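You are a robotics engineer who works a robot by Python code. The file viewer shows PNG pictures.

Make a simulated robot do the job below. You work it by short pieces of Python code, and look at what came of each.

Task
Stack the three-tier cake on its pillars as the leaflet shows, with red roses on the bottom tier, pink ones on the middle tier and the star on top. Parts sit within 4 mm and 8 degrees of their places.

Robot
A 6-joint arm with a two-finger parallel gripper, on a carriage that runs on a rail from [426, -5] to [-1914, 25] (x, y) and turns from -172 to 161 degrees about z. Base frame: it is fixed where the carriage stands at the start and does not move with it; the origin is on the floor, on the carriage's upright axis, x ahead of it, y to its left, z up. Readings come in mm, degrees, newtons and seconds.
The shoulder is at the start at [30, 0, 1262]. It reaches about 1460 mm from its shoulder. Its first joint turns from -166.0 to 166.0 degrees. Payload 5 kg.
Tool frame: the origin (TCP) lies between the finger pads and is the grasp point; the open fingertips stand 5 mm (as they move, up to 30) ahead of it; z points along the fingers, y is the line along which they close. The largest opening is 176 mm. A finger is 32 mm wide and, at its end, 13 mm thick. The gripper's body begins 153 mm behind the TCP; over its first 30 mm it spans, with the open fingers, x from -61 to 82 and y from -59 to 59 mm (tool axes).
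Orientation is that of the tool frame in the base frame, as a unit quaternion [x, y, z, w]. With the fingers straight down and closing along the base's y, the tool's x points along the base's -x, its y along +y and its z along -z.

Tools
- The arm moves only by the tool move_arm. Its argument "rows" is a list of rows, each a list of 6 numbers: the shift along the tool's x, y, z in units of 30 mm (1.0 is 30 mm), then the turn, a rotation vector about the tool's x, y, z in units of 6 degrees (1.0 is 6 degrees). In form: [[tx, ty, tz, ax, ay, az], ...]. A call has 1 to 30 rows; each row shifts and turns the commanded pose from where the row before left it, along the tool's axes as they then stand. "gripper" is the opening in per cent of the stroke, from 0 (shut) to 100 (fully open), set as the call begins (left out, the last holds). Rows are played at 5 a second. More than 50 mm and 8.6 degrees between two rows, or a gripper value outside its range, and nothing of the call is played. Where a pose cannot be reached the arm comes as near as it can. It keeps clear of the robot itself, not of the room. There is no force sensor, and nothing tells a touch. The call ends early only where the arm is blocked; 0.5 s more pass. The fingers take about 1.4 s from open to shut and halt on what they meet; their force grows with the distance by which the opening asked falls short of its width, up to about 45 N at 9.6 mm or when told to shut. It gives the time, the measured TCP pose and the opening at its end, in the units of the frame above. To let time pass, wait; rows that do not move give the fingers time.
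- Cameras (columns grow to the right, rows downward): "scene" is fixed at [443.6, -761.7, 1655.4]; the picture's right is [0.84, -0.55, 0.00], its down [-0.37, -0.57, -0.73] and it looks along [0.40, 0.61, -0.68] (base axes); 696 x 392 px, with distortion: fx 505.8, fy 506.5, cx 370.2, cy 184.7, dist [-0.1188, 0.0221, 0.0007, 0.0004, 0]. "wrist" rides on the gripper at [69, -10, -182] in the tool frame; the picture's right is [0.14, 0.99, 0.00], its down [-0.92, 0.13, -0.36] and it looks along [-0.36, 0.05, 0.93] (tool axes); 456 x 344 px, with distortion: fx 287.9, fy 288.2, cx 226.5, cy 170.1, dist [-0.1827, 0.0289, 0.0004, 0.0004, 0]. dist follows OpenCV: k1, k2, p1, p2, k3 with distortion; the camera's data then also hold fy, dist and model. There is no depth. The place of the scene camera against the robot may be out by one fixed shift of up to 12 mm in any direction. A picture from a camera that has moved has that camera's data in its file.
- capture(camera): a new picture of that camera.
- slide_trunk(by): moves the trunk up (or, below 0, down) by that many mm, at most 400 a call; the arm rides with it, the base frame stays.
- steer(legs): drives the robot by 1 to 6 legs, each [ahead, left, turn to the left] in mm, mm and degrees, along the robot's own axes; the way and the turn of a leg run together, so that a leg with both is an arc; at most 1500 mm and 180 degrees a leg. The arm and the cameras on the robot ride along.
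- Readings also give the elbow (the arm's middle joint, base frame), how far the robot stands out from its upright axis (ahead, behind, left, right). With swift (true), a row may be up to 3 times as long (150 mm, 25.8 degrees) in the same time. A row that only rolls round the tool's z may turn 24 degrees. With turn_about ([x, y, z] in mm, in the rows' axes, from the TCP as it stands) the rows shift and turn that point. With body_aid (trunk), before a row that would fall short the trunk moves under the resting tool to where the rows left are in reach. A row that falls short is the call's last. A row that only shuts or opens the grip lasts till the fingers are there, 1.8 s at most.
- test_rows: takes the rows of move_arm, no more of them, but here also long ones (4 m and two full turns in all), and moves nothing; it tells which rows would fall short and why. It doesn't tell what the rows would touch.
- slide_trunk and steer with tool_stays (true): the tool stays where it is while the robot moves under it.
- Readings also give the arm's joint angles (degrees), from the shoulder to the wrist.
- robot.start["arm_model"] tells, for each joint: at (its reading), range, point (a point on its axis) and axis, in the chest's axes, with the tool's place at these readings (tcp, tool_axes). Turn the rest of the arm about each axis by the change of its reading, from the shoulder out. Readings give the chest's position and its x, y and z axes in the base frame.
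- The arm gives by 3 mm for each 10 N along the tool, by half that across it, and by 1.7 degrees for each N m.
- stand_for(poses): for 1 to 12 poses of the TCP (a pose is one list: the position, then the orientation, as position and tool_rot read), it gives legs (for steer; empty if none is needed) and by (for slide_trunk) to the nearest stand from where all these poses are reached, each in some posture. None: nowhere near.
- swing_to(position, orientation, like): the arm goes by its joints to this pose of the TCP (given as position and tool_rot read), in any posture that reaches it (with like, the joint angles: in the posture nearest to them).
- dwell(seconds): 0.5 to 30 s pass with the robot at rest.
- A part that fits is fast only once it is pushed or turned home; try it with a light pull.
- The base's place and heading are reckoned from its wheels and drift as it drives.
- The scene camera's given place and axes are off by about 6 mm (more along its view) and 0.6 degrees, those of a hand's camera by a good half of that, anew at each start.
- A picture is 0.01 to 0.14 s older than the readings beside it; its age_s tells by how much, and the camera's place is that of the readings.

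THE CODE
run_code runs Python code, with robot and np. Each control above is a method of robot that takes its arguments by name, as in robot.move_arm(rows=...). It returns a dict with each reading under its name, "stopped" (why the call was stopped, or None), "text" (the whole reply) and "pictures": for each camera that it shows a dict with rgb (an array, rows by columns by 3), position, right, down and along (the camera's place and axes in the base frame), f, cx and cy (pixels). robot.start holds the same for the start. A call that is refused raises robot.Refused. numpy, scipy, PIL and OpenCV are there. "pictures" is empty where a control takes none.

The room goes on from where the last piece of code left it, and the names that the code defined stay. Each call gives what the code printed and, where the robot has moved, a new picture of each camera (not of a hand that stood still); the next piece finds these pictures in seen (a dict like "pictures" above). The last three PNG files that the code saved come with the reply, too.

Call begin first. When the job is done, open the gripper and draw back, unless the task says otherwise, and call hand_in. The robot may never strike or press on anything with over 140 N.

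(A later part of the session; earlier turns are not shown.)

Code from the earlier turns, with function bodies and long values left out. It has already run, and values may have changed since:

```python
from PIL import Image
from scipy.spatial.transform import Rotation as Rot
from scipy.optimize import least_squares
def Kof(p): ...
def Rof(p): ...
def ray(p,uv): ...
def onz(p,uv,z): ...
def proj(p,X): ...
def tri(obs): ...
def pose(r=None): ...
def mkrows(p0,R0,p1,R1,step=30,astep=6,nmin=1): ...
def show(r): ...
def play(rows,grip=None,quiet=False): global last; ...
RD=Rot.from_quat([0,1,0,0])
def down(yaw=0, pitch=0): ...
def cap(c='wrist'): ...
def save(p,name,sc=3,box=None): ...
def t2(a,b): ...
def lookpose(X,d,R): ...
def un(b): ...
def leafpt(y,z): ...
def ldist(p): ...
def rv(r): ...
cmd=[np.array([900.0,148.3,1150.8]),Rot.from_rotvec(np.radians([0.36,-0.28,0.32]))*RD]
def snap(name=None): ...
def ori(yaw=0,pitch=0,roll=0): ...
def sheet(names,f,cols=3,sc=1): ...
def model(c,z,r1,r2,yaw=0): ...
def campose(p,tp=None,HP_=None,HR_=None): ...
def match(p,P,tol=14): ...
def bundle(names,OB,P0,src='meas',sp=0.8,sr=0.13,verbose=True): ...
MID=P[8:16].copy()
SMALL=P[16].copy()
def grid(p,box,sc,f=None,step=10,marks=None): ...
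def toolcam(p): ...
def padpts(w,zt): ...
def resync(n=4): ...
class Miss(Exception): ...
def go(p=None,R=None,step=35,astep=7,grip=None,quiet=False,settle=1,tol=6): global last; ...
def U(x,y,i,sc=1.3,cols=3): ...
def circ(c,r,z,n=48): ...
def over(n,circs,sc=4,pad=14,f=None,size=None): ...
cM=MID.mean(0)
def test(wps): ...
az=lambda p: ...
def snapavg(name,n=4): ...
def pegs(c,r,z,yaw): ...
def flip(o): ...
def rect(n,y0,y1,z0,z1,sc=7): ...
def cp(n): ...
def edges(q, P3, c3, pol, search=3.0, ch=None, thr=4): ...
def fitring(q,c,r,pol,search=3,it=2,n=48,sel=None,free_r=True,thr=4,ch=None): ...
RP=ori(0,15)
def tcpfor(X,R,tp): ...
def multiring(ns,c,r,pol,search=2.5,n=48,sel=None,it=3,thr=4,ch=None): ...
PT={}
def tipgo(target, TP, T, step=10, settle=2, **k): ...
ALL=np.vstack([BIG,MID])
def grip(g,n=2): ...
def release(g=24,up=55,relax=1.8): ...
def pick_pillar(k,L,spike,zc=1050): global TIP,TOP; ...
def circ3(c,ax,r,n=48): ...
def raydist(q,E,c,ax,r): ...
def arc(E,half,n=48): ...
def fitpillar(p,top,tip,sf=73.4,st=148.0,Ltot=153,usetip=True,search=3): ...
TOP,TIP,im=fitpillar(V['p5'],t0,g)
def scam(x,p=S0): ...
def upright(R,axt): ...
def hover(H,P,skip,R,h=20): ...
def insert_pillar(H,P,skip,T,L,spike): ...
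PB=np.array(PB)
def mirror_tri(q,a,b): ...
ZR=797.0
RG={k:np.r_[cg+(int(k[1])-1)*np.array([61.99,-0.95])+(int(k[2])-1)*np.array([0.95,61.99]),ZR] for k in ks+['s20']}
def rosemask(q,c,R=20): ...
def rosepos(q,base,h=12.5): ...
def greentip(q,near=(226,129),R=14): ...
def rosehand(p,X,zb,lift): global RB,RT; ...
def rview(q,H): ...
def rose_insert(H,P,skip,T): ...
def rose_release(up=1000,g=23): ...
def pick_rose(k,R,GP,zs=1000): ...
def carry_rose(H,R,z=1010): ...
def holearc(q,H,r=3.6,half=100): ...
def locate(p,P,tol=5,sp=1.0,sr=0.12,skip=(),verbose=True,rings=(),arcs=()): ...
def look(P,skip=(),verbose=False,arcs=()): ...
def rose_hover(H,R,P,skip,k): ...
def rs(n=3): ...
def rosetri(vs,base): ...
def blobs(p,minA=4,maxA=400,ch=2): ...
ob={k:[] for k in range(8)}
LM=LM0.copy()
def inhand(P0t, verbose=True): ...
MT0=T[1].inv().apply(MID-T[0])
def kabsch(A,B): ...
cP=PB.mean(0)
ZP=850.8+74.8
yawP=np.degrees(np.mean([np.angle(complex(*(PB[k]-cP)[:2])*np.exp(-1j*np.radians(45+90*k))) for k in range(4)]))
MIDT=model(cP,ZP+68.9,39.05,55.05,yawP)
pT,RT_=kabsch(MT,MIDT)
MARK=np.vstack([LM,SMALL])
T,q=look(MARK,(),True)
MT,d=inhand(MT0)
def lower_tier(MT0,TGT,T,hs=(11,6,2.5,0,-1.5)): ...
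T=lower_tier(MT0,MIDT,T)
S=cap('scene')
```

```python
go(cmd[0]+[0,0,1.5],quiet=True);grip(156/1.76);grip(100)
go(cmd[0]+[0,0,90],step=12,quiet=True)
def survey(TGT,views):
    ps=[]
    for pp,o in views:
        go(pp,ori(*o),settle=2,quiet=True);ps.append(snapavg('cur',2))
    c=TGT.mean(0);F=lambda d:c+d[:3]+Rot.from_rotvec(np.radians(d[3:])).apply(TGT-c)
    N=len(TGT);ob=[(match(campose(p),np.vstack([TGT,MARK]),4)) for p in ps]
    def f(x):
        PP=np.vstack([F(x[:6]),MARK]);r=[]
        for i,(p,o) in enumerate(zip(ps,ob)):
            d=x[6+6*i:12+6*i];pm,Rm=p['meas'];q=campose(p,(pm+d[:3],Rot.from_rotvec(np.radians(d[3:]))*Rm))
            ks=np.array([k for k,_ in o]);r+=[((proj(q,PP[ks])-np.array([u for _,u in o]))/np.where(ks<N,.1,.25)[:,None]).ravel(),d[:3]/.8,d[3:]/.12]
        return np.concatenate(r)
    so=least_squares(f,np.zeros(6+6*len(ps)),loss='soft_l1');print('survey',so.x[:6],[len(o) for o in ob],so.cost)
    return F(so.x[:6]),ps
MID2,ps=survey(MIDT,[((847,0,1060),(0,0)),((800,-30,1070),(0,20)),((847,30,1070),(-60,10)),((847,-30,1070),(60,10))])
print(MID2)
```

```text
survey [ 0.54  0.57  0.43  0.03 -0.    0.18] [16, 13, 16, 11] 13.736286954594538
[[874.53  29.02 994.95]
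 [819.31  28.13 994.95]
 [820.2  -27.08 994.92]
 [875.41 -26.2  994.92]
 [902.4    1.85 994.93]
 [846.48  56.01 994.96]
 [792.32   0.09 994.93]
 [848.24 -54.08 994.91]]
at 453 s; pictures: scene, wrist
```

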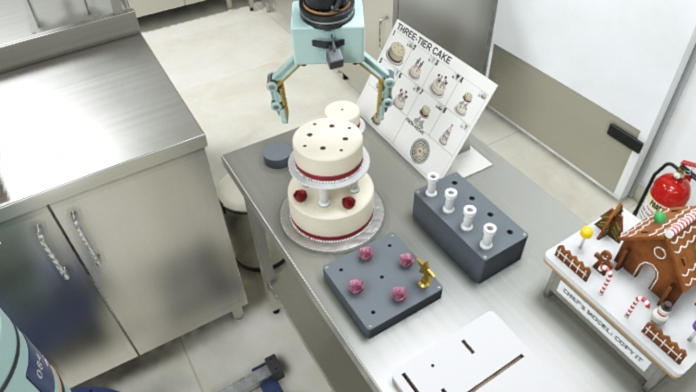

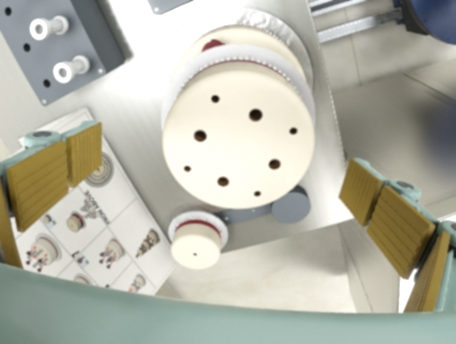

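```python
ALL2=np.vstack([MID2,MARK]);RINGS=np.zeros((0,3))
def to_rack(k,z=1120):
    X=PT[k];pg=tcpfor(X-[0,0,5],RP,[0,0,12])
    go([cmd[0][0],cmd[0][1],max(cmd[0][2],z)],quiet=True)
    go([pg[0],pg[1],cmd[0][2]],RP,quiet=True,grip=24)
    go([pg[0],pg[1],990],quiet=True)
def short_pillar(k,j,skip):
    to_rack(k);rs(3)
    a=pick_pillar(k,55,63)
    go([cmd[0][0],cmd[0][1],1200],quiet=True)
    H=MID2[j];g=tcpfor(H,RP,TIP)
    go([g[0],g[1],1200],quiet=True)
    go(tcpfor(H+[0,0,20],RP,TIP),RP,settle=2,quiet=True,step=20)
    T,q=look(ALL2,skip,True); ax=T[1].apply(TIP-TOP);print('tilt',np.degrees(ax[:2]/-ax[2]))
    tipgo(H+[0,0,8],TIP,T); T,q=look(ALL2,skip); print('tip-hole',T[0]+T[1].apply(TIP)-H)
    b=grid(q,(200,60,260,185),6,step=20,marks=[(proj(q,circ(H,6.3,H[2],8)),(255,0,0))])
    Image.fromarray(np.hstack([a,b])).save('a.png');return H,T
H,T=short_pillar('S3',0,(0,))
```

```text
resync [-0.55  0.89 -0.27] [ 0.09  0.11 -0.03]
seen [-0.07  2.1   0.  ] (np.float64(13.066782641954164), 48, np.float64(0.061772057919971424)) meas-cmd [0.58 0.59 0.36] [ 0.11 -0.06  0.01]
width 25.7
TOP [-2.14  0.31  7.3 ] (np.float64(12.976559217438753), 48, np.float64(0.15746464822541384)) TIP [ 29.1   -0.71 121.09] (np.float64(6.266534624075633), 48, np.float64(0.010400327154896694)) w 25.7
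  loc [1, 2, 3, 4, 5, 6, 7, 11, 12, 13, 14, 15, 16] d [-1.12  0.7   1.46 -0.02 -0.06 -0.01] res [0.1 0.1 0.1 0.1 0.1 0.1 0.  0.1 0.2 0.1 0.  0.2 0.1]
tilt [-0.23 -0.4 ]
tip-hole [-0.01 -0.08  7.66]
at 470 s; pictures: scene, wrist, a.png
```

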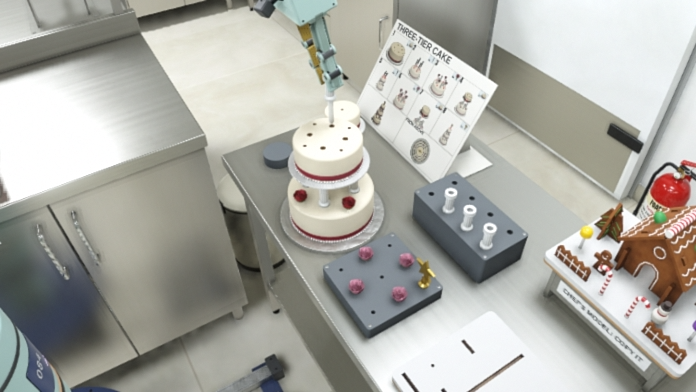

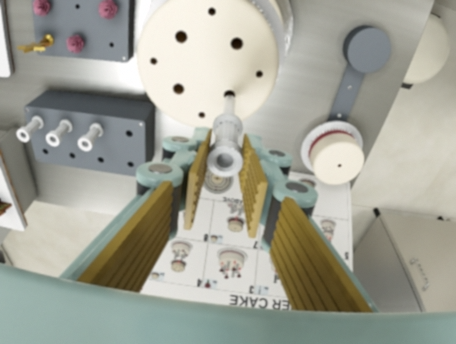

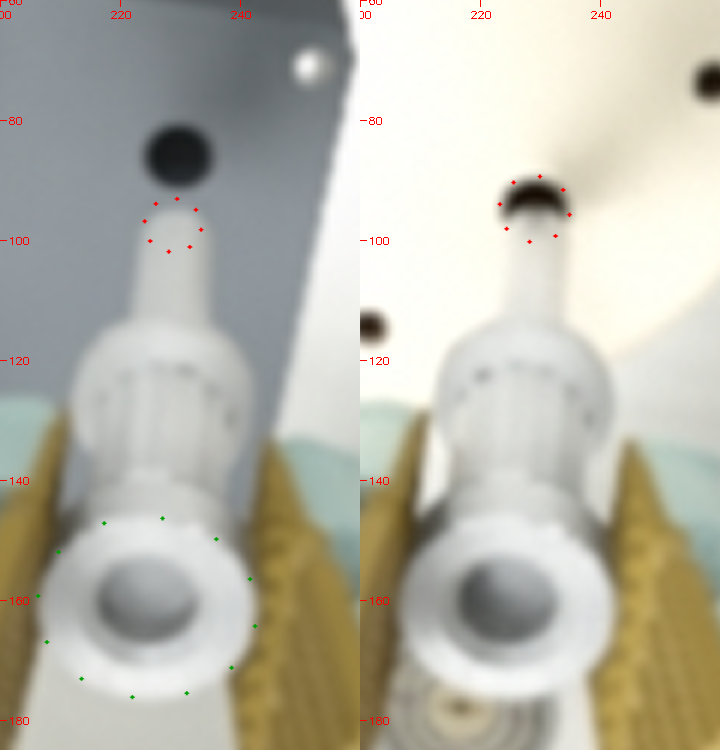

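```python
def finish_short(H,T,skip):
    tipgo(H+[0,0,0],TIP,T); T,q=look(ALL2,skip)
    e=insert_pillar(H,ALL2,skip,T,55,63); assert abs(e[2]-55)<1.6
    release(g=21.5)
finish_short(H,T,(0,))
H,T=short_pillar('S2',3,(0,3))
```

```text
113 top-hole [  0.     1.43 113.86] slip [ 0.02 -0.06] lag 0.9 25.7
105 top-hole [  0.38   0.68 104.74] slip [ 0.09 -0.01] lag 0.6 25.7
83 top-hole [-0.08 -0.53 82.72] slip [ 0.07 -0.03] lag 0.3 25.7
75 top-hole [ 0.56  0.37 74.63] slip [0.08 0.01] lag -0.1 25.7
59 top-hole [-0.05 -0.43 59.82] slip [0.13 0.01] lag 0.8 25.7
53 top-hole [ 0.56  0.31 54.05] slip [ 0.25 -0.01] lag 1.8 25.7
resync [-0.1  -0.95 -0.67] [0.03 0.06 0.04]
seen [-0.01  0.1   0.  ] (np.float64(13.0168125673074), 48, np.float64(0.06686617184797594)) meas-cmd [ 0.36 -0.57  0.46] [0.   0.07 0.  ]
width 25.5
TOP [-0.08  0.25  6.67] (np.float64(12.850035251598227), 47, np.float64(0.0903834606902656)) TIP [ 29.7   -0.45 120.85] (np.float64(6.338237995737377), 48, np.float64(0.09671079262368298)) w 25.5
  loc [1, 2, 4, 5, 6, 7, 11, 12, 13, 14, 15, 16] d [ 0.   -0.31 -0.14  0.03 -0.05  0.01] res [0.2 0.1 0.1 0.  0.1 0.1 0.1 0.1 0.1 0.1 4.5 0. ]
tilt [ 0.49 -0.31]
tip-hole [-0.19  0.32  7.82]
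at 497 s; pictures: scene, wrist, b.png, a.png
```

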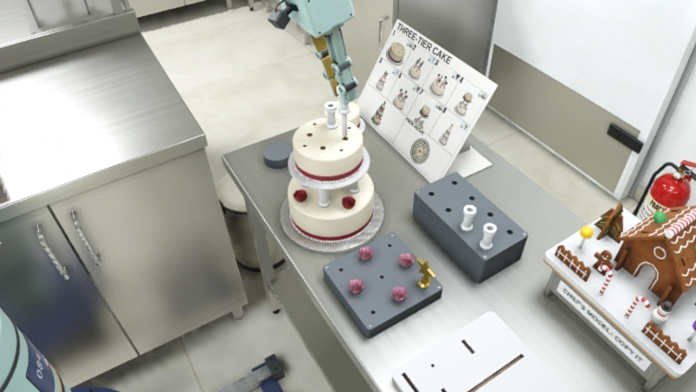

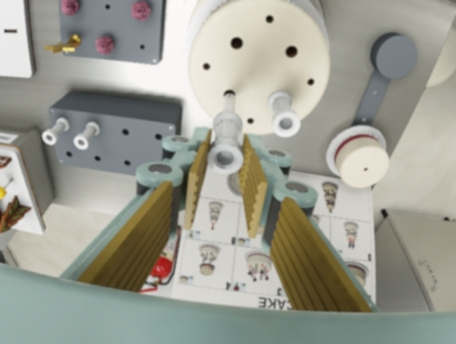

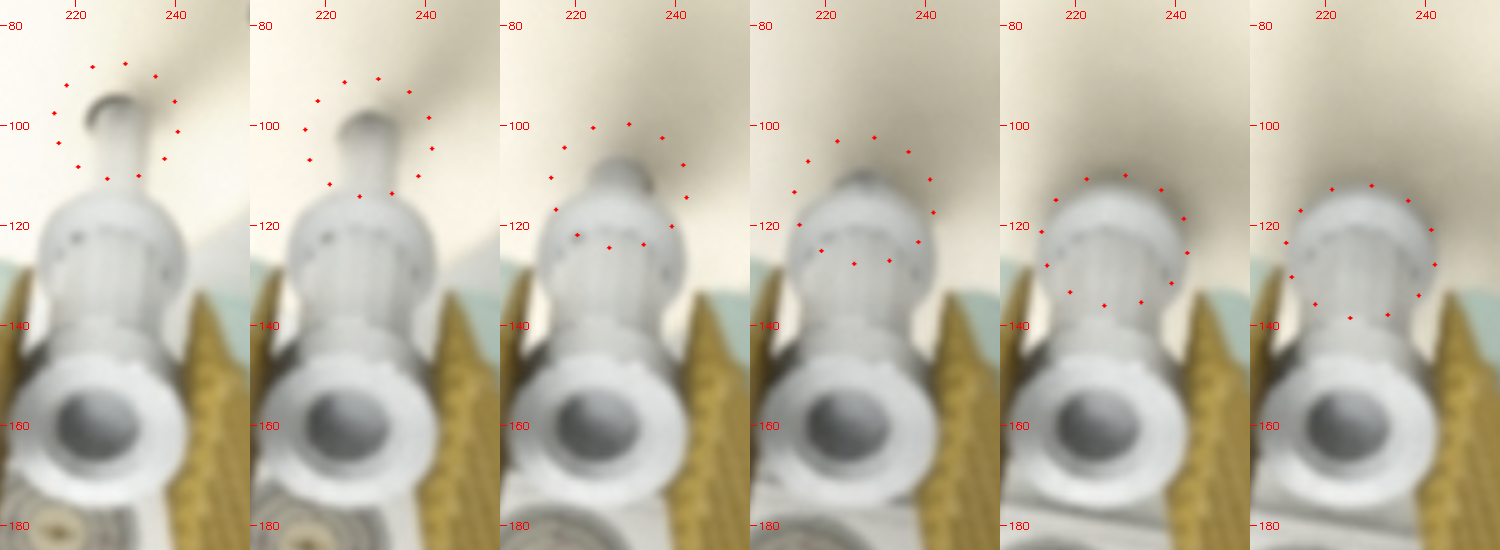

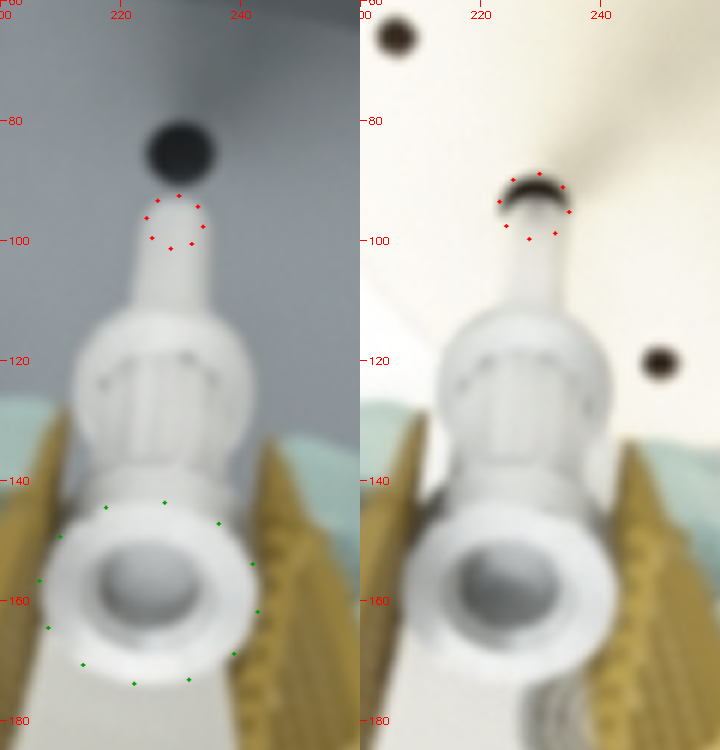

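```python
TIP[0]=0.5*TIP[0]+0.5*(TOP[0]+118*0.2588)
finish_short(H,T,(0,3))
H,T=short_pillar('S1',1,(0,3,1))
```

```text
113 top-hole [ -0.37   0.93 112.33] slip [0.07 0.05] lag -0.8 25.5
105 top-hole [ -0.35   0.55 105.61] slip [0.15 0.04] lag -0.3 25.5
83 top-hole [ 0.12  0.19 82.36] slip [-0.06  0.01] lag -0.9 25.5
75 top-hole [ 0.08  0.25 75.27] slip [0.16 0.04] lag -0.6 25.5
59 top-hole [ 0.16 -0.23 58.81] slip [ 0.3  -0.01] lag -0.8 25.5
53 top-hole [-0.03 -0.14 55.71] slip [ 0.33 -0.03] lag 1.9 25.5
resync [ 1.07 -0.26 -0.8 ] [ 0.12 -0.02 -0.02]
seen [-0.18  0.66  0.  ] (np.float64(13.365939996108661), 48, np.float64(0.0894320670310016)) meas-cmd [-0.65  0.08  1.39] [ 0.11 -0.06  0.01]
width 25.9
TOP [-1.03  0.36  6.96] (np.float64(12.908569059818584), 48, np.float64(0.09145614141006408)) TIP [ 30.15  -0.68 120.76] (np.float64(6.246041735899989), 48, np.float64(0.10267033418509408)) w 25.9
  loc [2, 6, 7, 10, 11, 12, 13, 14] d [-1.45  0.35 -0.04  0.06  0.07  0.01] res [0.1 0.1 0.1 0.1 0.  0.1 0.  0. ]
tilt [-0.1 -0.8]
tip-hole [-0.34 -0.36  7.71]
at 524 s; pictures: scene, wrist, b.png, a.png
```

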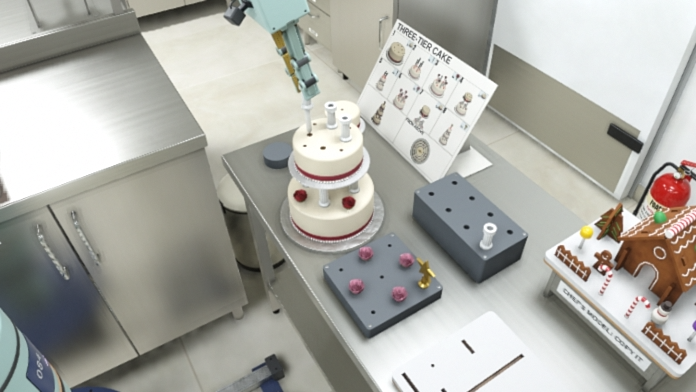

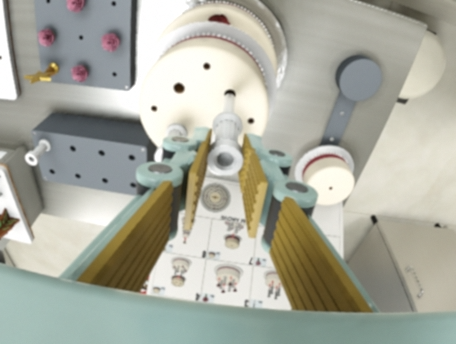

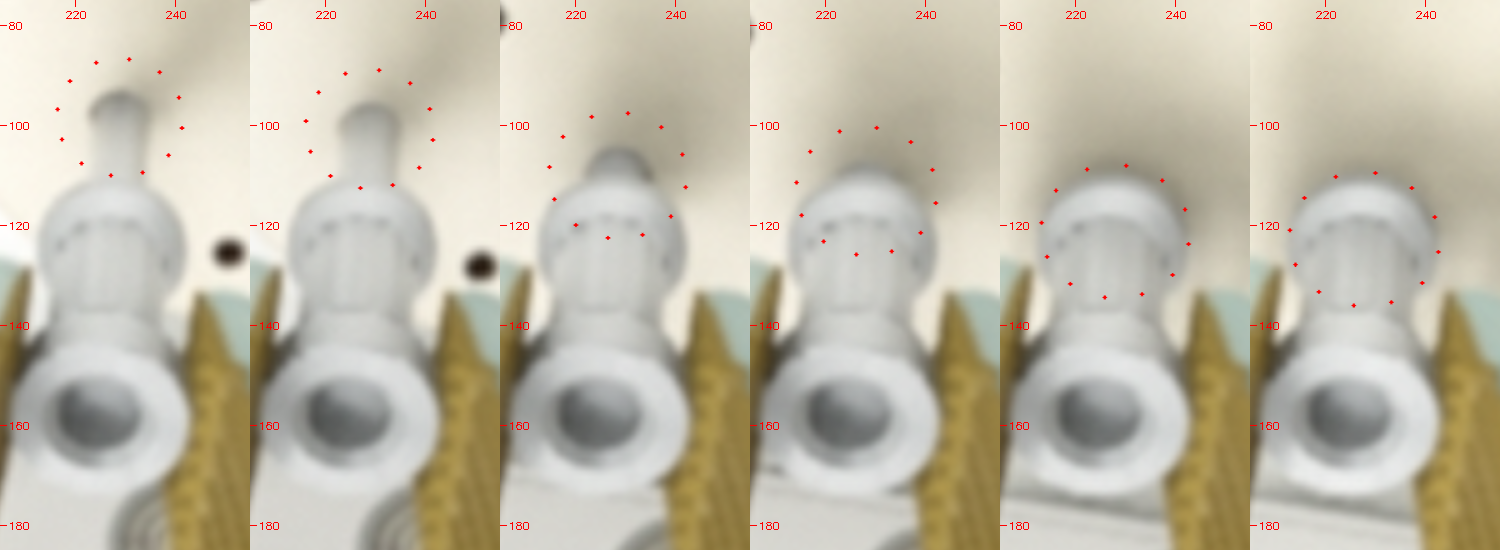

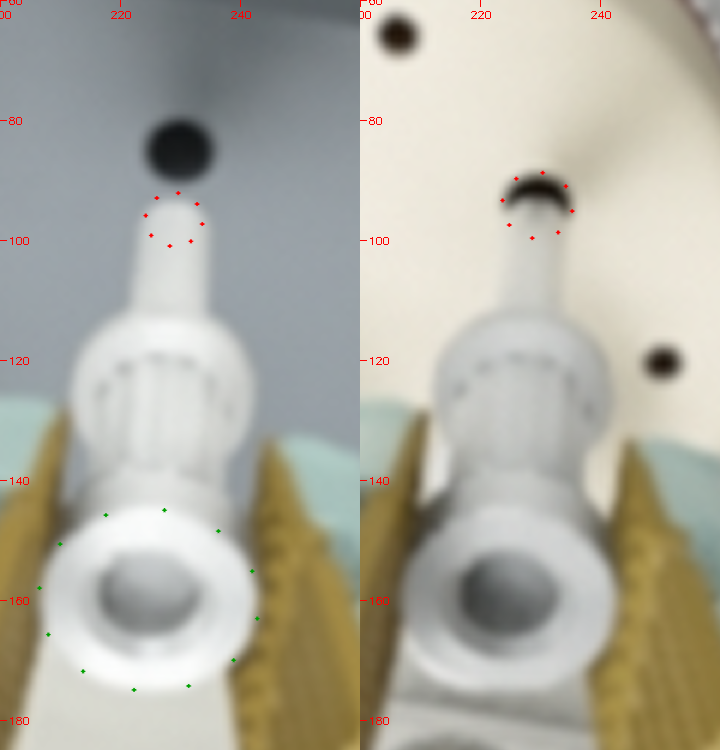

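```python
def straighten(T,TP,axt,P,skip,frac=0.8):
    dR=upright(T[1],axt)*T[1].inv();dR=Rot.from_rotvec(dR.as_rotvec()*frac)
    c=cmd[0]+cmd[1].apply(TP);R=dR*cmd[1];go(c-R.apply(TP),R,settle=2,quiet=True)
    T,q=look(P,skip);ax=T[1].apply(axt);print('tilt now',np.degrees(ax[:2]/-ax[2]));return T
TIP[0]=0.5*TIP[0]+0.5*(TOP[0]+118*0.2588)
T=straighten(T,TIP,TIP-TOP,ALL2,(0,3,1))
finish_short(H,T,(0,3,1))
H,T=short_pillar('S0',2,(0,3,1,2))
```

```text
tilt now [ 0.25 -0.31]
113 top-hole [  0.87   0.67 113.44] slip [-0.26  0.  ] lag 0.5 25.9
105 top-hole [  0.33  -0.11 104.76] slip [ 0.1  -0.09] lag 0.4 25.9
83 top-hole [-0.19  0.38 82.66] slip [ 0.06 -0.02] lag 0.0 25.9
75 top-hole [-0.15 -0.04 75.02] slip [ 0.06 -0.03] lag 0.0 25.9
59 top-hole [ 0.06  0.03 58.86] slip [ 0.1  -0.06] lag -0.1 25.9
53 top-hole [ 0.04  0.01 54.67] slip [ 0.09 -0.04] lag 1.6 25.9
resync [ 0.45 -0.03  0.33] [-0.08  0.    0.21]
seen [0.86 0.35 0.  ] (np.float64(13.053185383748101), 48, np.float64(0.06943698284074529)) meas-cmd [2.06 0.38 0.73] [-0.1  -0.06 -0.13]
width 25.6
TOP [-1.72  0.17  6.7 ] (np.float64(12.869717693815668), 48, np.float64(0.08948350265183791)) TIP [ 28.11   0.1  120.87] (np.float64(6.374450574433563), 48, np.float64(0.02212023711868838)) w 25.6
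  loc [5, 6, 7, 10, 11, 12, 13, 14] d [-1.15 -0.59 -0.29 -0.11  0.05 -0.11] res [2.  0.3 0.  0.2 0.2 0.2 0.  0.1]
tilt [ 0.48 -0.25]
tip-hole [-0.04 -0.28  8.33]
at 553 s; pictures: scene, wrist, b.png, a.png
```

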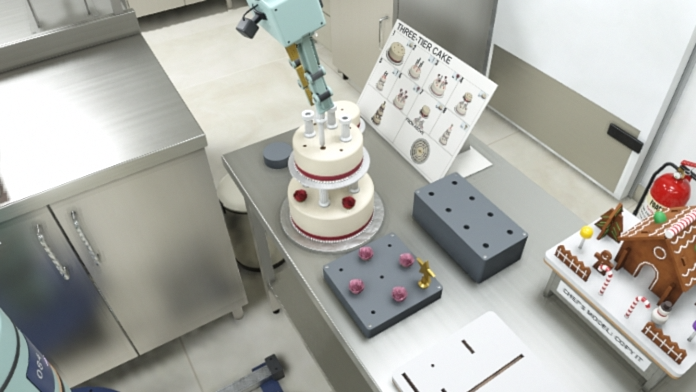

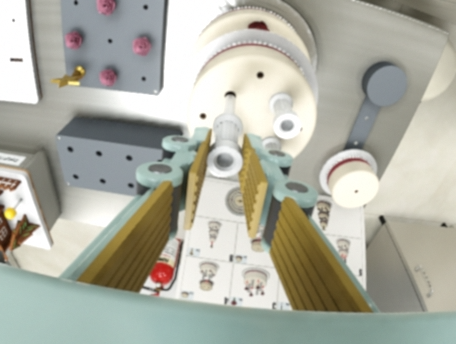

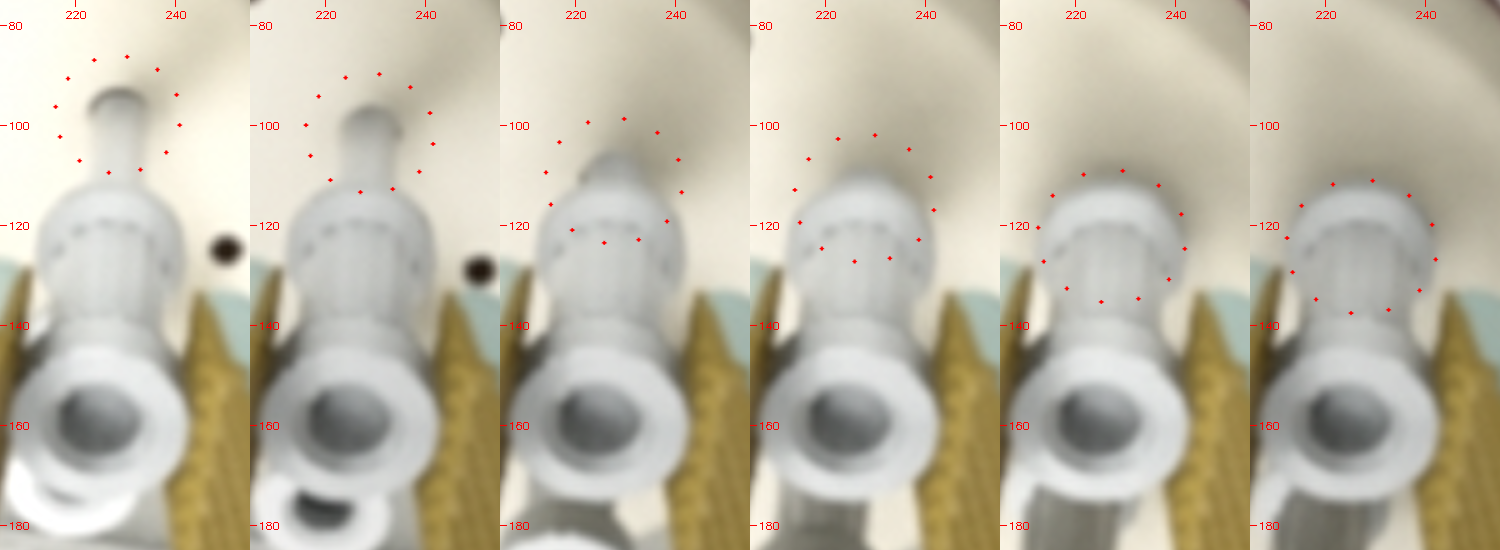

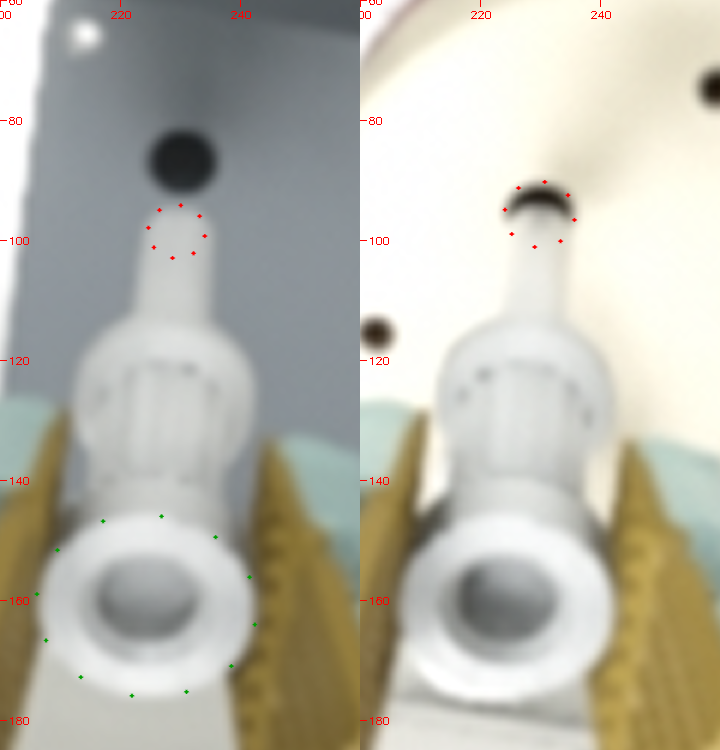

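```python
TIP[0]=0.5*TIP[0]+0.5*(TOP[0]+118*0.2588)
finish_short(H,T,(0,3,1,2))
go(cmd[0]+[0,0,25],quiet=True,grip=100)
vs=[]
for pp,o in[((820,0,1130),(0,10)),((880,0,1130),(0,-5)),((847,30,1130),(-60,10)),((847,-30,1130),(60,10))]:
    go(pp,ori(*o),settle=2,quiet=True);T,q=look(ALL2,(0,1,2,3),True);vs.append(q)
PM=[]
for k in range(4):
    x,e=multiring(vs,MID2[k]+[0,0,55],13.1,-1);print(k,x[:3]-MID2[k],x[3],e);PM.append(x[:3])
PM=np.array(PM)
def fingerpts(w):
    zt=29.0;P=[]
    for s_ in(-1,1):
        for z in np.linspace(zt,zt-100,51):
            th=13+ (zt-z)/45*7 if z>zt-45 else 22
            for x in np.linspace(-17,17,9):
                for y in np.linspace(0,th,6): P.append([x,s_*(w/2+y),z])
        for zc,r,xx in((zt-45,11.5,18),(zt-100,13,21)):
            for a in np.linspace(0,2*np.pi,24):
                for x in(-xx,xx): P.append([x,s_*(w/2+17.7+r*np.cos(a)),zc+r*np.sin(a)])
    return np.array(P)
def clearance(H,R,GP,w=40):
    p=tcpfor(H+[0,0,14],R,GP);W=p+R.apply(fingerpts(w));best=99
    for c in MID2[:4]:
        rr=np.hypot(*(W-c)[:,:2].T);z=W[:,2]-c[2]
        for r,z0,z1 in((13,0,6),(9.5,0,55),(13,43,55)):
            best=min(best,np.hypot(np.maximum(rr-r,0),np.maximum(np.maximum(z0-z,z-z1),0)).min())
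    return round(best,1),round((W[:,2]-H[2]).min(),1)
for lean in(15,20):
    for gx in(0,-3,-5,-7):
        print(lean,gx,clearance(MID2[6],ori(1,lean),[gx,0,22]),clearance(MID2[4],ori(170,lean),[gx,0,22]))
```

```text
113 top-hole [ -0.37   0.6  113.28] slip [-0.15  0.03] lag 0.2 25.6
105 top-hole [ -0.36   0.52 105.19] slip [0.14 0.02] lag 0.3 25.6
83 top-hole [-0.2   0.34 82.54] slip [0.09 0.  ] lag -0.2 25.6
75 top-hole [ 0.06 -0.35 75.31] slip [0.07 0.02] lag 0.1 25.6
59 top-hole [ 0.06 -0.32 58.83] slip [ 0.1  -0.01] lag -0.0 25.6
53 top-hole [ 0.05 -0.29 55.43] slip [ 0.12 -0.  ] lag 2.4 25.6
  loc [4, 6, 7, 8, 9, 10, 11, 13, 14, 15] d [-1.28 -0.01  0.36 -0.01 -0.1  -0.01] res [0.1 0.1 0.1 0.  0.1 0.  0.1 0.1 0.1 0.1]
  loc [4, 6, 7, 8, 9, 10, 11, 13, 14, 15, 16] d [ 0.44 -0.02 -0.51 -0.11 -0.11 -0.03] res [0.1 0.1 0.  0.1 0.1 0.  0.1 0.1 0.  0.3 0.1]
  loc [6, 7, 8, 9, 10, 12, 13, 14, 15, 16] d [-0.66 -0.07 -0.33 -0.05 -0.18 -0.04] res [0.1 0.1 0.  0.1 0.  0.2 0.1 0.  0.1 0.1]
  loc [6, 7, 13, 14, 15] d [-0.41 -0.83  0.23  0.02  0.12 -0.01] res [0.1 0.1 0.2 0.  0.2]
0 [-0.62 -0.46 55.29] 13.051018307046819 0.12368179292386916
1 [-0.1  -0.09 55.68] 13.050449211839801 0.20514430440642784
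2 [ 0.37 -0.36 54.72] 12.993884753505528 0.20270098214190213
3 [ 0.15 -0.24 55.18] 13.094303368501155 0.2146640964892068
15 0 (np.float64(0.0), np.float64(2.8)) (np.float64(0.0), np.float64(2.8))
15 -3 (np.float64(2.6), np.float64(2.1)) (np.float64(0.0), np.float64(2.1))
15 -5 (np.float64(4.5), np.float64(1.5)) (np.float64(0.0), np.float64(1.5))
15 -7 (np.float64(4.8), np.float64(1.0)) (np.float64(0.8), np.float64(1.0))
20 0 (np.float64(0.0), np.float64(1.6)) (np.float64(0.0), np.float64(1.6))
20 -3 (np.float64(2.3), np.float64(0.6)) (np.float64(0.0), np.float64(0.6))
20 -5 (np.float64(4.2), np.float64(-0.1)) (np.float64(0.0), np.float64(-0.1))
20 -7 (np.float64(5.5), np.float64(-0.8)) (np.float64(0.4), np.float64(-0.8))
at 572 s; pictures: scene, wrist, b.png
```

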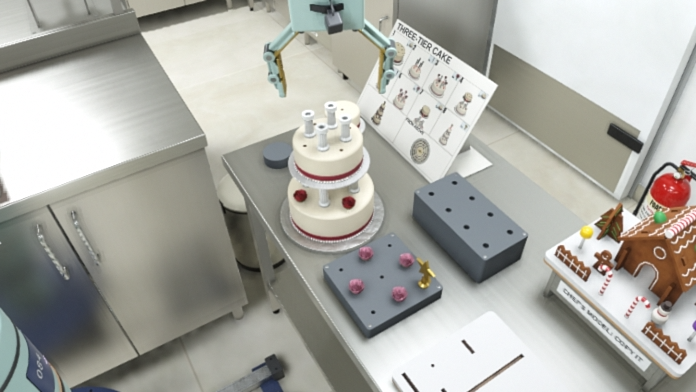

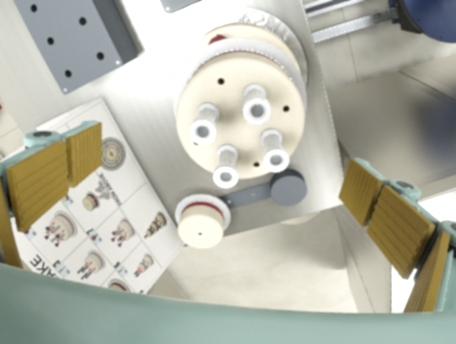

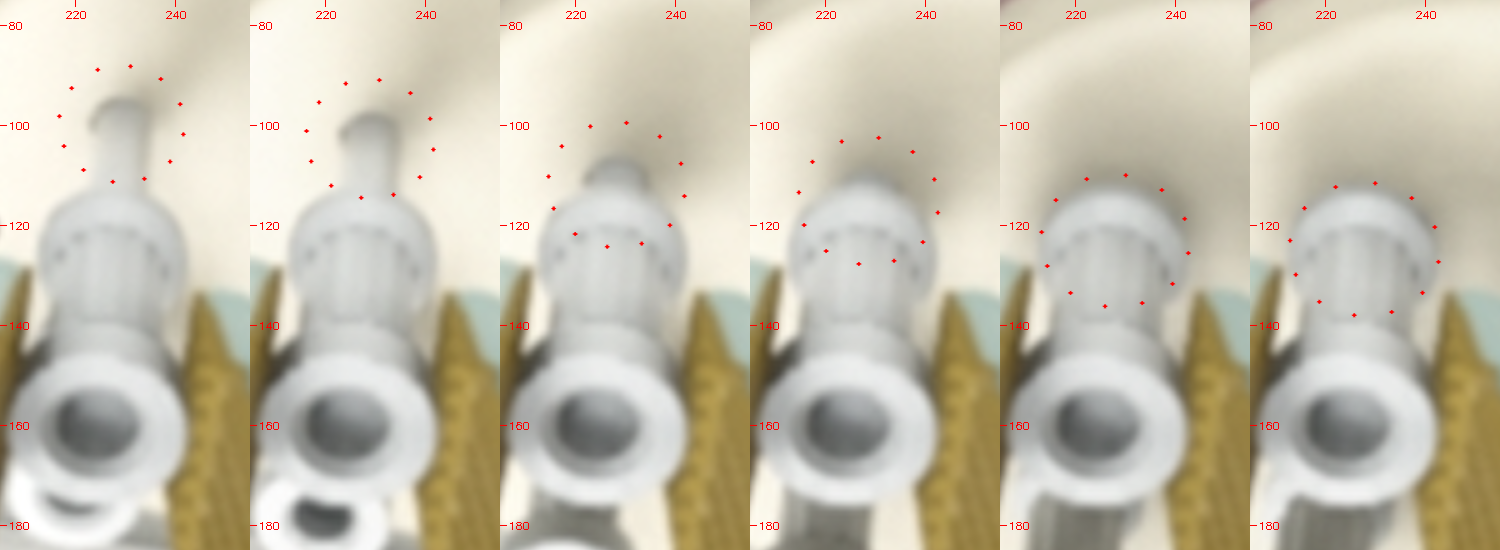

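```python
def fingerpts(w):
    zt=29.0;P=[]
    for s_ in(-1,1):
        for z in np.linspace(zt,zt-100,51):
            th=13+ (zt-z)/45*7 if z>zt-45 else 22
            for x in (-16,0,16):
                for y in np.linspace(0,th,8): P.append([x,s_*(w/2+y),z])
        for zc,r,xx in((zt-45,11.5,18),(zt-100,13,21)):
            for a in np.linspace(0,2*np.pi,24):
                for x in(-xx,xx): P.append([x,s_*(w/2+17.7+r*np.cos(a)),zc+r*np.sin(a)])
    return np.array(P)
def clear2(H,R,GP):
    return min(clearance(H+[0,0,h],R,GP,w)[0] for h in(0,10,20,30,45,60) for w in(28,38)),clearance(H,R,GP)[1]
for lean in(10,13,15):
    for gx in(-6,-8,-10):
        print(lean,gx,[tuple(map(float,clear2(H_,R_,[gx,0,23]))) for H_,R_ in((MID2[6],ori(1,lean)),(MID2[4],ori(-171,lean)))])
go((847,0,1140),ori(0,10),quiet=True)
for yw in(-168,-170,-172,-174):
    test([((880,0,1140),ori(-85,13)),(tcpfor(MID2[4]+[0,0,100],ori(yw,13),[-8,0,37]),ori(yw,13)),(tcpfor(MID2[4],ori(yw,13),[-8,0,37]),ori(yw,13))])
```

```text
10 -6 [(3.5, 4.3), (0.0, 4.3)]
10 -8 [(5.5, 3.9), (1.4, 3.9)]
10 -10 [(7.5, 3.6), (3.4, 3.6)]
13 -6 [(3.3, 3.2), (0.1, 3.2)]
13 -8 [(5.3, 2.8), (1.2, 2.8)]
13 -10 [(7.2, 2.3), (3.1, 2.3)]
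15 -6 [(3.3, 2.5), (0.1, 2.5)]
15 -8 [(5.1, 2.0), (1.1, 2.0)]
15 -10 [(7.1, 1.5), (3.0, 1.5)]
11 every row is in reach
11 every row is in reach
11 every row is in reach
11 would fall short: row 11 (row 11: joint 6 at its end (1 is at the shoulder); short by 70.0 mm and 2.0 degrees; no clear posture reaches the last pose from here; it does with the tool turned by [15.0, 2.0, -3.0] degrees about the base axes; with body_aid the robot looks for a place from which the rows are in reach)
at 575 s; pictures: scene, wrist
```

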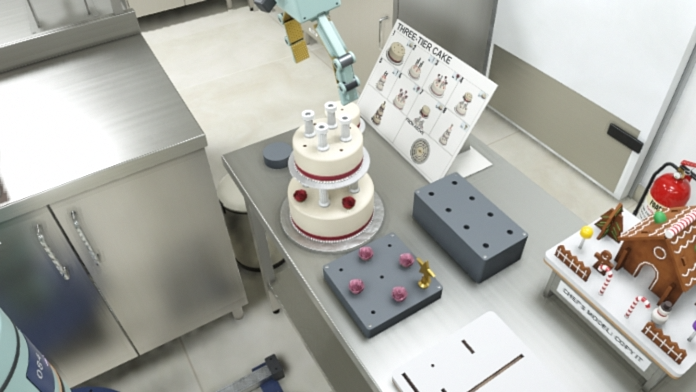

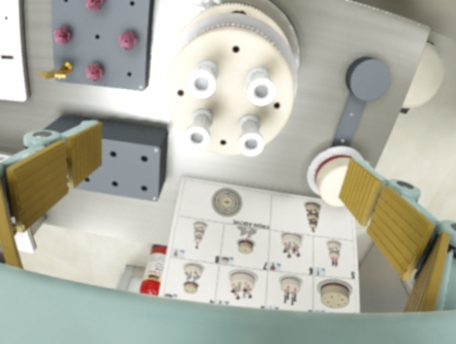

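```python
RINGS=PM.copy()
def pick_rose(k,R,GP,zs=1130):
    X=RG[k];pg=tcpfor(X+[0,0,14],R,GP)
    go([cmd[0][0],cmd[0][1],max(zs,cmd[0][2])],quiet=True)
    go([pg[0],pg[1],cmd[0][2]],R,quiet=True,grip=25)
    go(pg+[0,0,150],R,quiet=True);rs(2)
    go(pg+[0,0,35],R,settle=2,quiet=True)
    q=campose(snapavg('cur',2));pm=pose()[0];c,r=rosepos(q,X)
    hd=q['along'].copy();hd[2]=0;c=c-0.5*hd/np.linalg.norm(hd)
    print('seen',c-X,r,'meas-cmd',pm-cmd[0]);assert np.linalg.norm(c-X)<3.5
    d=c-pm;d[2]=X[2]-(pm[2]+cmd[0][2])/2
    g=cmd[0]+d+(pg-X)
    go(g,step=10,settle=2,quiet=True)
    w=grip(22/1.76);print('width',w);assert 25<w<31
    b=snapavg('rb',1)
    go(g+[0,0,15],step=8,quiet=True);go(g+[0,0,55],step=15,settle=2,quiet=True)
    c=snapavg('rc',3);pm=c['meas'][0]
    zb=pm[2]+(ZR-1.3-((b['meas'][0][2]+pm[2]-55+g[2])/3))
    rosehand(c,X,zb,55)
    Image.fromarray(np.hstack([grid(k,(190,100,265,195),5,step=10) for k in(b,c)])).save('c.png')
def rview(q,H): 
    return grid(q,(197,115,252,190),6,step=20,marks=[(proj(q,circ(H,3.7,H[2],8)),(0,0,255))])
def rose_hover2(H,R,P,skip,k):
    out=-R.apply([0,0,1.]);out[2]=0;out/=np.linalg.norm(out)
    go([cmd[0][0],cmd[0][1],1135],quiet=True);g=tcpfor(H+12*out,R,RT);go([g[0],g[1],1135],R,quiet=True)
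    go(tcpfor(H+12*out+[0,0,30],R,RT),R,settle=2,quiet=True,step=15)
    T,q=look(P,skip,True);ims=[rview(q,H)]
    tipgo(H+[0,0,16],RT,T,step=6);T,q=look(P,skip+(k,),True,[H]);print('tip-hole',T[0]+T[1].apply(RT)-H);ims.append(rview(q,H))
    tipgo(H+[0,0,4],RT,T,step=6);T,q=look(P,skip+(k,),True,[H]);print('tip-hole',T[0]+T[1].apply(RT)-H);ims.append(rview(q,H))
    Image.fromarray(np.hstack(ims)).save('a.png');return T
GP2=np.array([-8.5,0,22.])
pick_rose('p01',RP,GP2)
H=MID2[6];R=ori(1,15)
T=rose_hover2(H,R,ALL2,(0,1,2,3),6)
```

```text
resync [0.57 0.66 0.02] [ 0.06 -0.17 -0.05]
seen [0.4  0.44 0.  ] 15.384400956507006 meas-cmd [ 0.62 -0.44 -1.15]
width 27.9
RB [-5.57  0.05 37.61] RT [-0.11  0.1  57.89] green (array([224.79, 141.37]), np.float64(5.348189008765023)) dy 0.78
  loc [4, 8, 9, 10, 11, 12, 13, 14, 'R0', 'R3'] d [-0.33 -0.3   0.1   0.04  0.07  0.06] res [0.  0.  0.1 0.  0.2 0.1 0.2 0.3 0.1 0.1]
  loc [4, 8, 9, 10, 11, 12, 13, 14, 'R0', 'R3', 'arc'] d [-0.3  -0.45 -0.21  0.03  0.05  0.06] res [0.1 0.1 0.1 0.1 0.  0.1 0.1 0.1 0.2 0.  0.1]
tip-hole [-0.31 -0.34 15.57]
  loc [4, 8, 9, 10, 11, 12, 13, 14, 'R0', 'R3', 'arc'] d [0.16 0.03 0.51 0.03 0.01 0.06] res [0.  0.1 0.  0.  0.1 0.1 0.1 0.1 0.2 0.4 0.1]
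tip-hole [1.3  0.03 4.26]
at 593 s; pictures: scene, wrist, c.png, a.png
```

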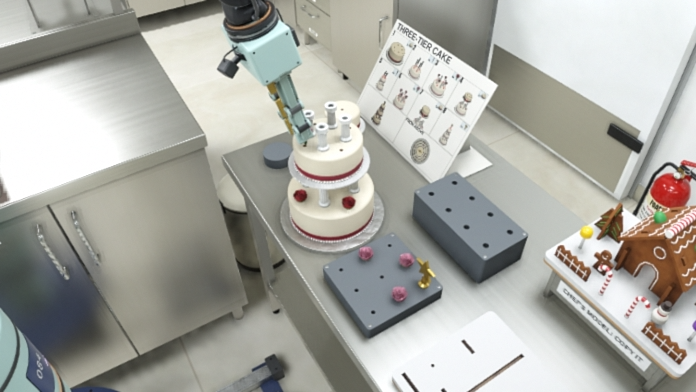

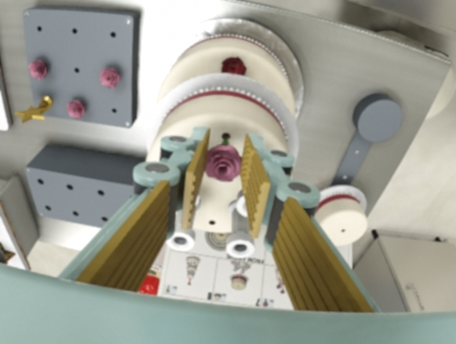

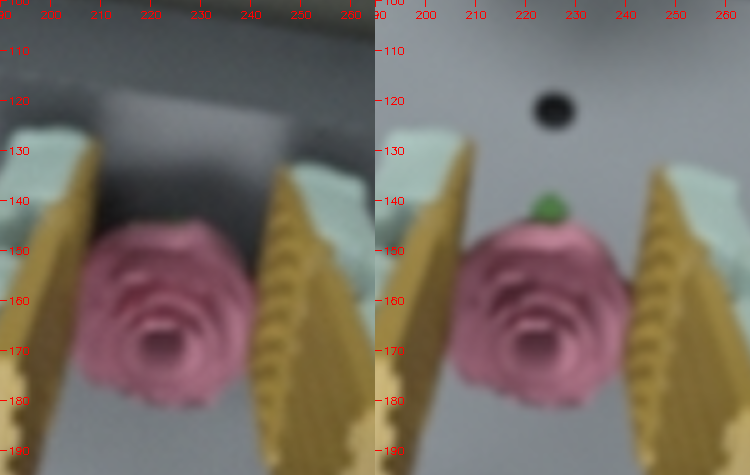

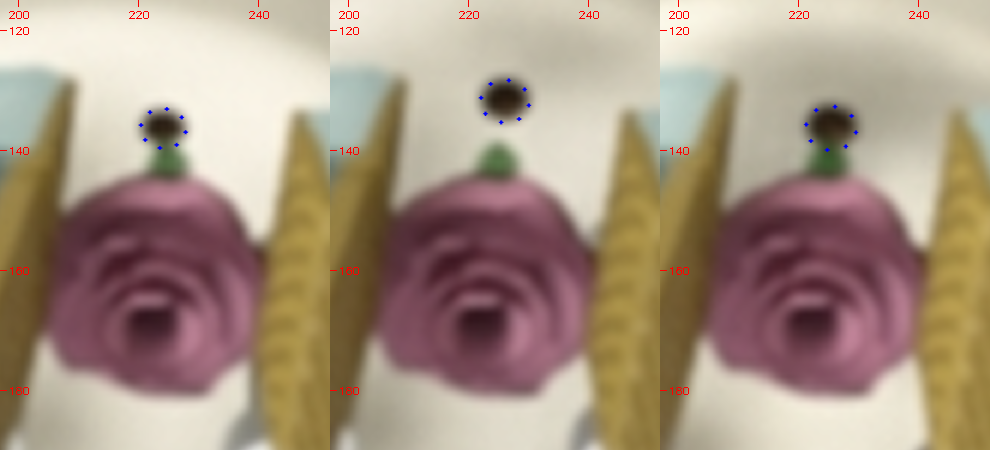

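```python
def finish_rose(H,T,skip):
    for i in range(3):
        e=T[0]+T[1].apply(RT)-H
        if np.linalg.norm(e[:2])<0.7: break
        tipgo(H+[0,0,3.5],RT,T,step=6);T,q=look(ALL2,skip,False,[H]);print('tip-hole',T[0]+T[1].apply(RT)-H)
    e=rose_insert(H,ALL2,skip,T);assert abs(e[2])<2
    rose_release(up=1135,g=22)
finish_rose(H,T,(0,1,2,3,6))
pick_rose('p10',RP,GP2)
H=MID2[5];R=ori(-89,15)
T=rose_hover2(H,R,ALL2,(0,1,2,3,6),5)
```

```text
tip-hole [-0.   -0.36  3.28]
-4 base-hole [-0.33  0.52 17.12] head [ 0.71 -0.1 ] lag 0.1 27.9
9 base-hole [-0.41 -0.17  9.23] head [ 0.45 -0.19] lag 0.4 27.9
2.5 base-hole [-0.2   0.21  2.3 ] head [ 0.46 -0.15] lag 0.2 27.9
-1.2 base-hole [-0.02  0.    0.58] head [ 0.43 -0.15] lag 1.9 27.9
resync [ 0.13 -0.4  -0.78] [-0.14  0.24  0.16]
seen [ 1.4  -0.58  0.  ] 15.451762316531163 meas-cmd [ 0.68 -0.5   2.35]
width 27.9
RB [-4.19 -0.19 35.11] RT [ 1.31 -0.39 55.38] green (array([224.46, 140.49]), np.float64(4.9254576083616435)) dy 0.02
  loc [7, 14, 15, 'R3'] d [ 0.    0.68 -1.24 -0.07 -0.09 -0.12] res [0.1 0.1 0.  0.1]
  loc [7, 14, 15, 'R3', 'arc'] d [-0.58  0.68 -0.64 -0.02 -0.03 -0.14] res [0.  0.1 0.  0.3 0.1]
tip-hole [-0.57  0.07 14.68]
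  loc [7, 14, 15, 'R2', 'R3', 'arc'] d [-0.08  0.39 -0.29 -0.07 -0.09 -0.1 ] res [0.  0.  0.  0.3 0.3 0.2]
tip-hole [ 0.61 -0.6   4.28]
at 621 s; pictures: scene, wrist, b.png, c.png, a.png
```

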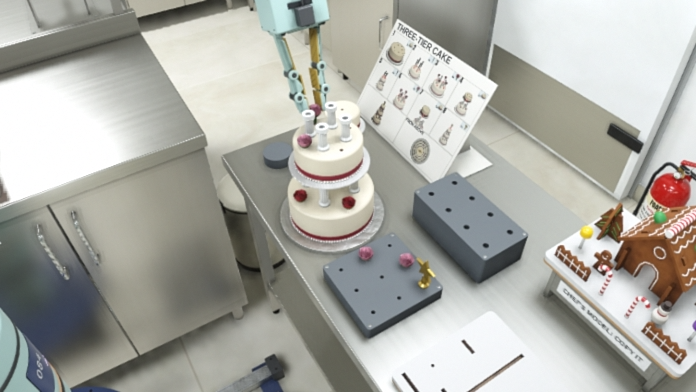

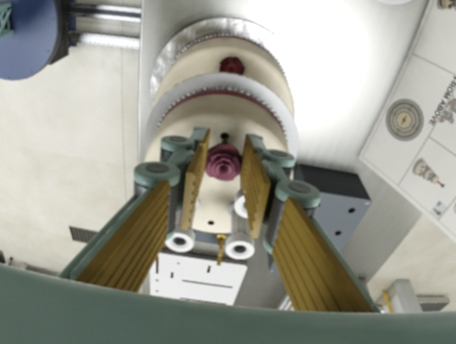

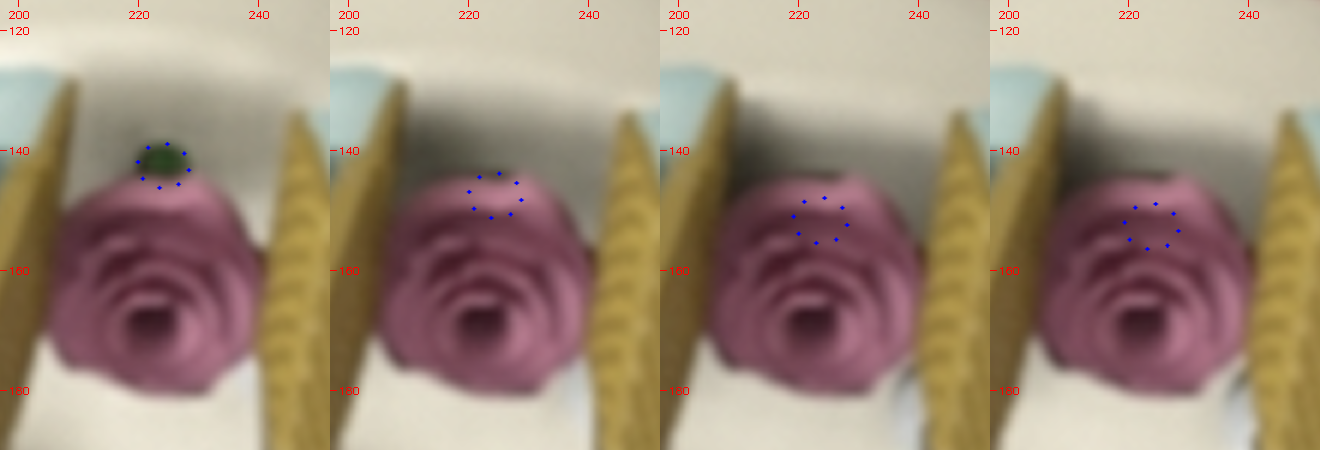

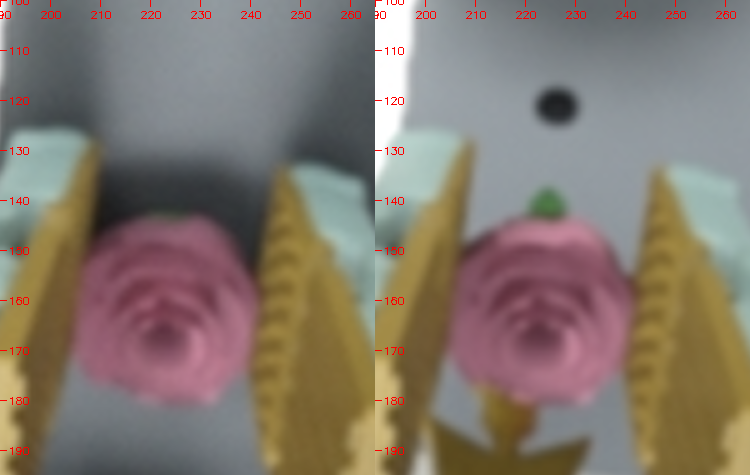

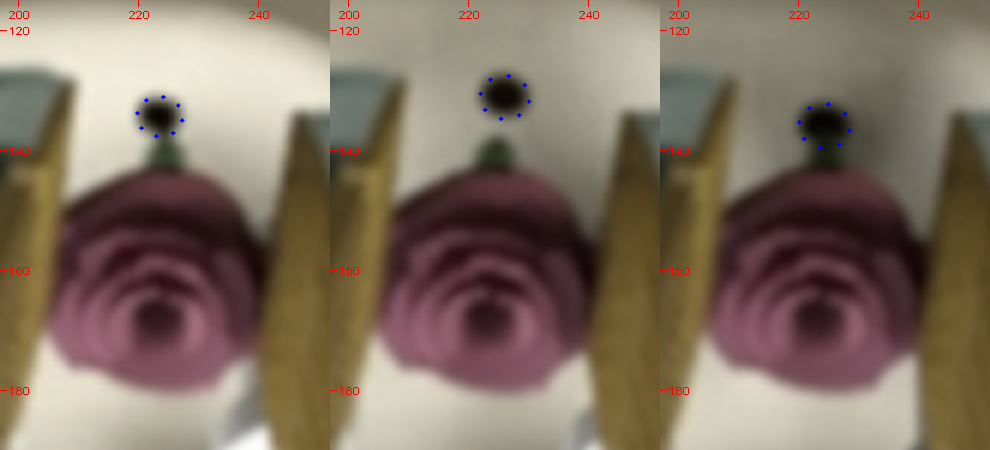

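```python
finish_rose(H,T,(0,1,2,3,6,5))
go([860,-100,1135],ori(0,15),quiet=True)
R=ori(91,15)
X=RG['p21'];W=tcpfor(X+[0,0,14],R,GP2)+R.apply(fingerpts(28));print('finger gap to star plane',np.abs(W[:,0]-885.5).min())
pick_rose('p21',R,GP2)
H=MID2[7]
T=rose_hover2(H,R,ALL2,(0,1,2,3,6,5),7)
```

```text
tip-hole [-0.32 -0.13  3.07]
-4 base-hole [ 0.02 -0.27 16.69] head [ 0.19 -0.31] lag -0.3 27.9
9 base-hole [-0.21 -0.    8.79] head [0.31 0.04] lag -0.5 27.9
2.5 base-hole [ 0.12 -0.04  2.75] head [0.2  0.34] lag -0.3 27.9
-1.2 base-hole [ 0.07 -0.29  0.57] head [0.22 0.56] lag 1.5 27.9
finger gap to star plane 12.200585151295513
resync [ 0.09 -0.68  0.22] [ 0.2   0.04 -0.05]
seen [ 0.08 -1.35  0.  ] 14.674678806761833 meas-cmd [-0.31 -1.33 -1.95]
width 27.9
RB [-4.17  0.24 37.85] RT [ 1.28  0.47 58.13] green (array([225.39, 140.3 ]), np.float64(3.245024902325954)) dy -0.42
  loc ['R0', 'R1'] d [-0.43  0.01  0.07  0.    0.02 -0.  ] res [0.1 0.1]
  loc ['R1', 'arc'] d [ 0.15 -0.74  0.35  0.    0.01 -0.01] res [0.5 0.4]
tip-hole [ 0.52 -0.87 16.45]
  loc ['R0', 'R1', 'arc'] d [-0.27 -0.13  0.62  0.03 -0.02  0.05] res [0.2 0.3 0.3]
tip-hole [-0.23  0.38  4.57]
at 651 s; pictures: scene, wrist, b.png, c.png, a.png
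```

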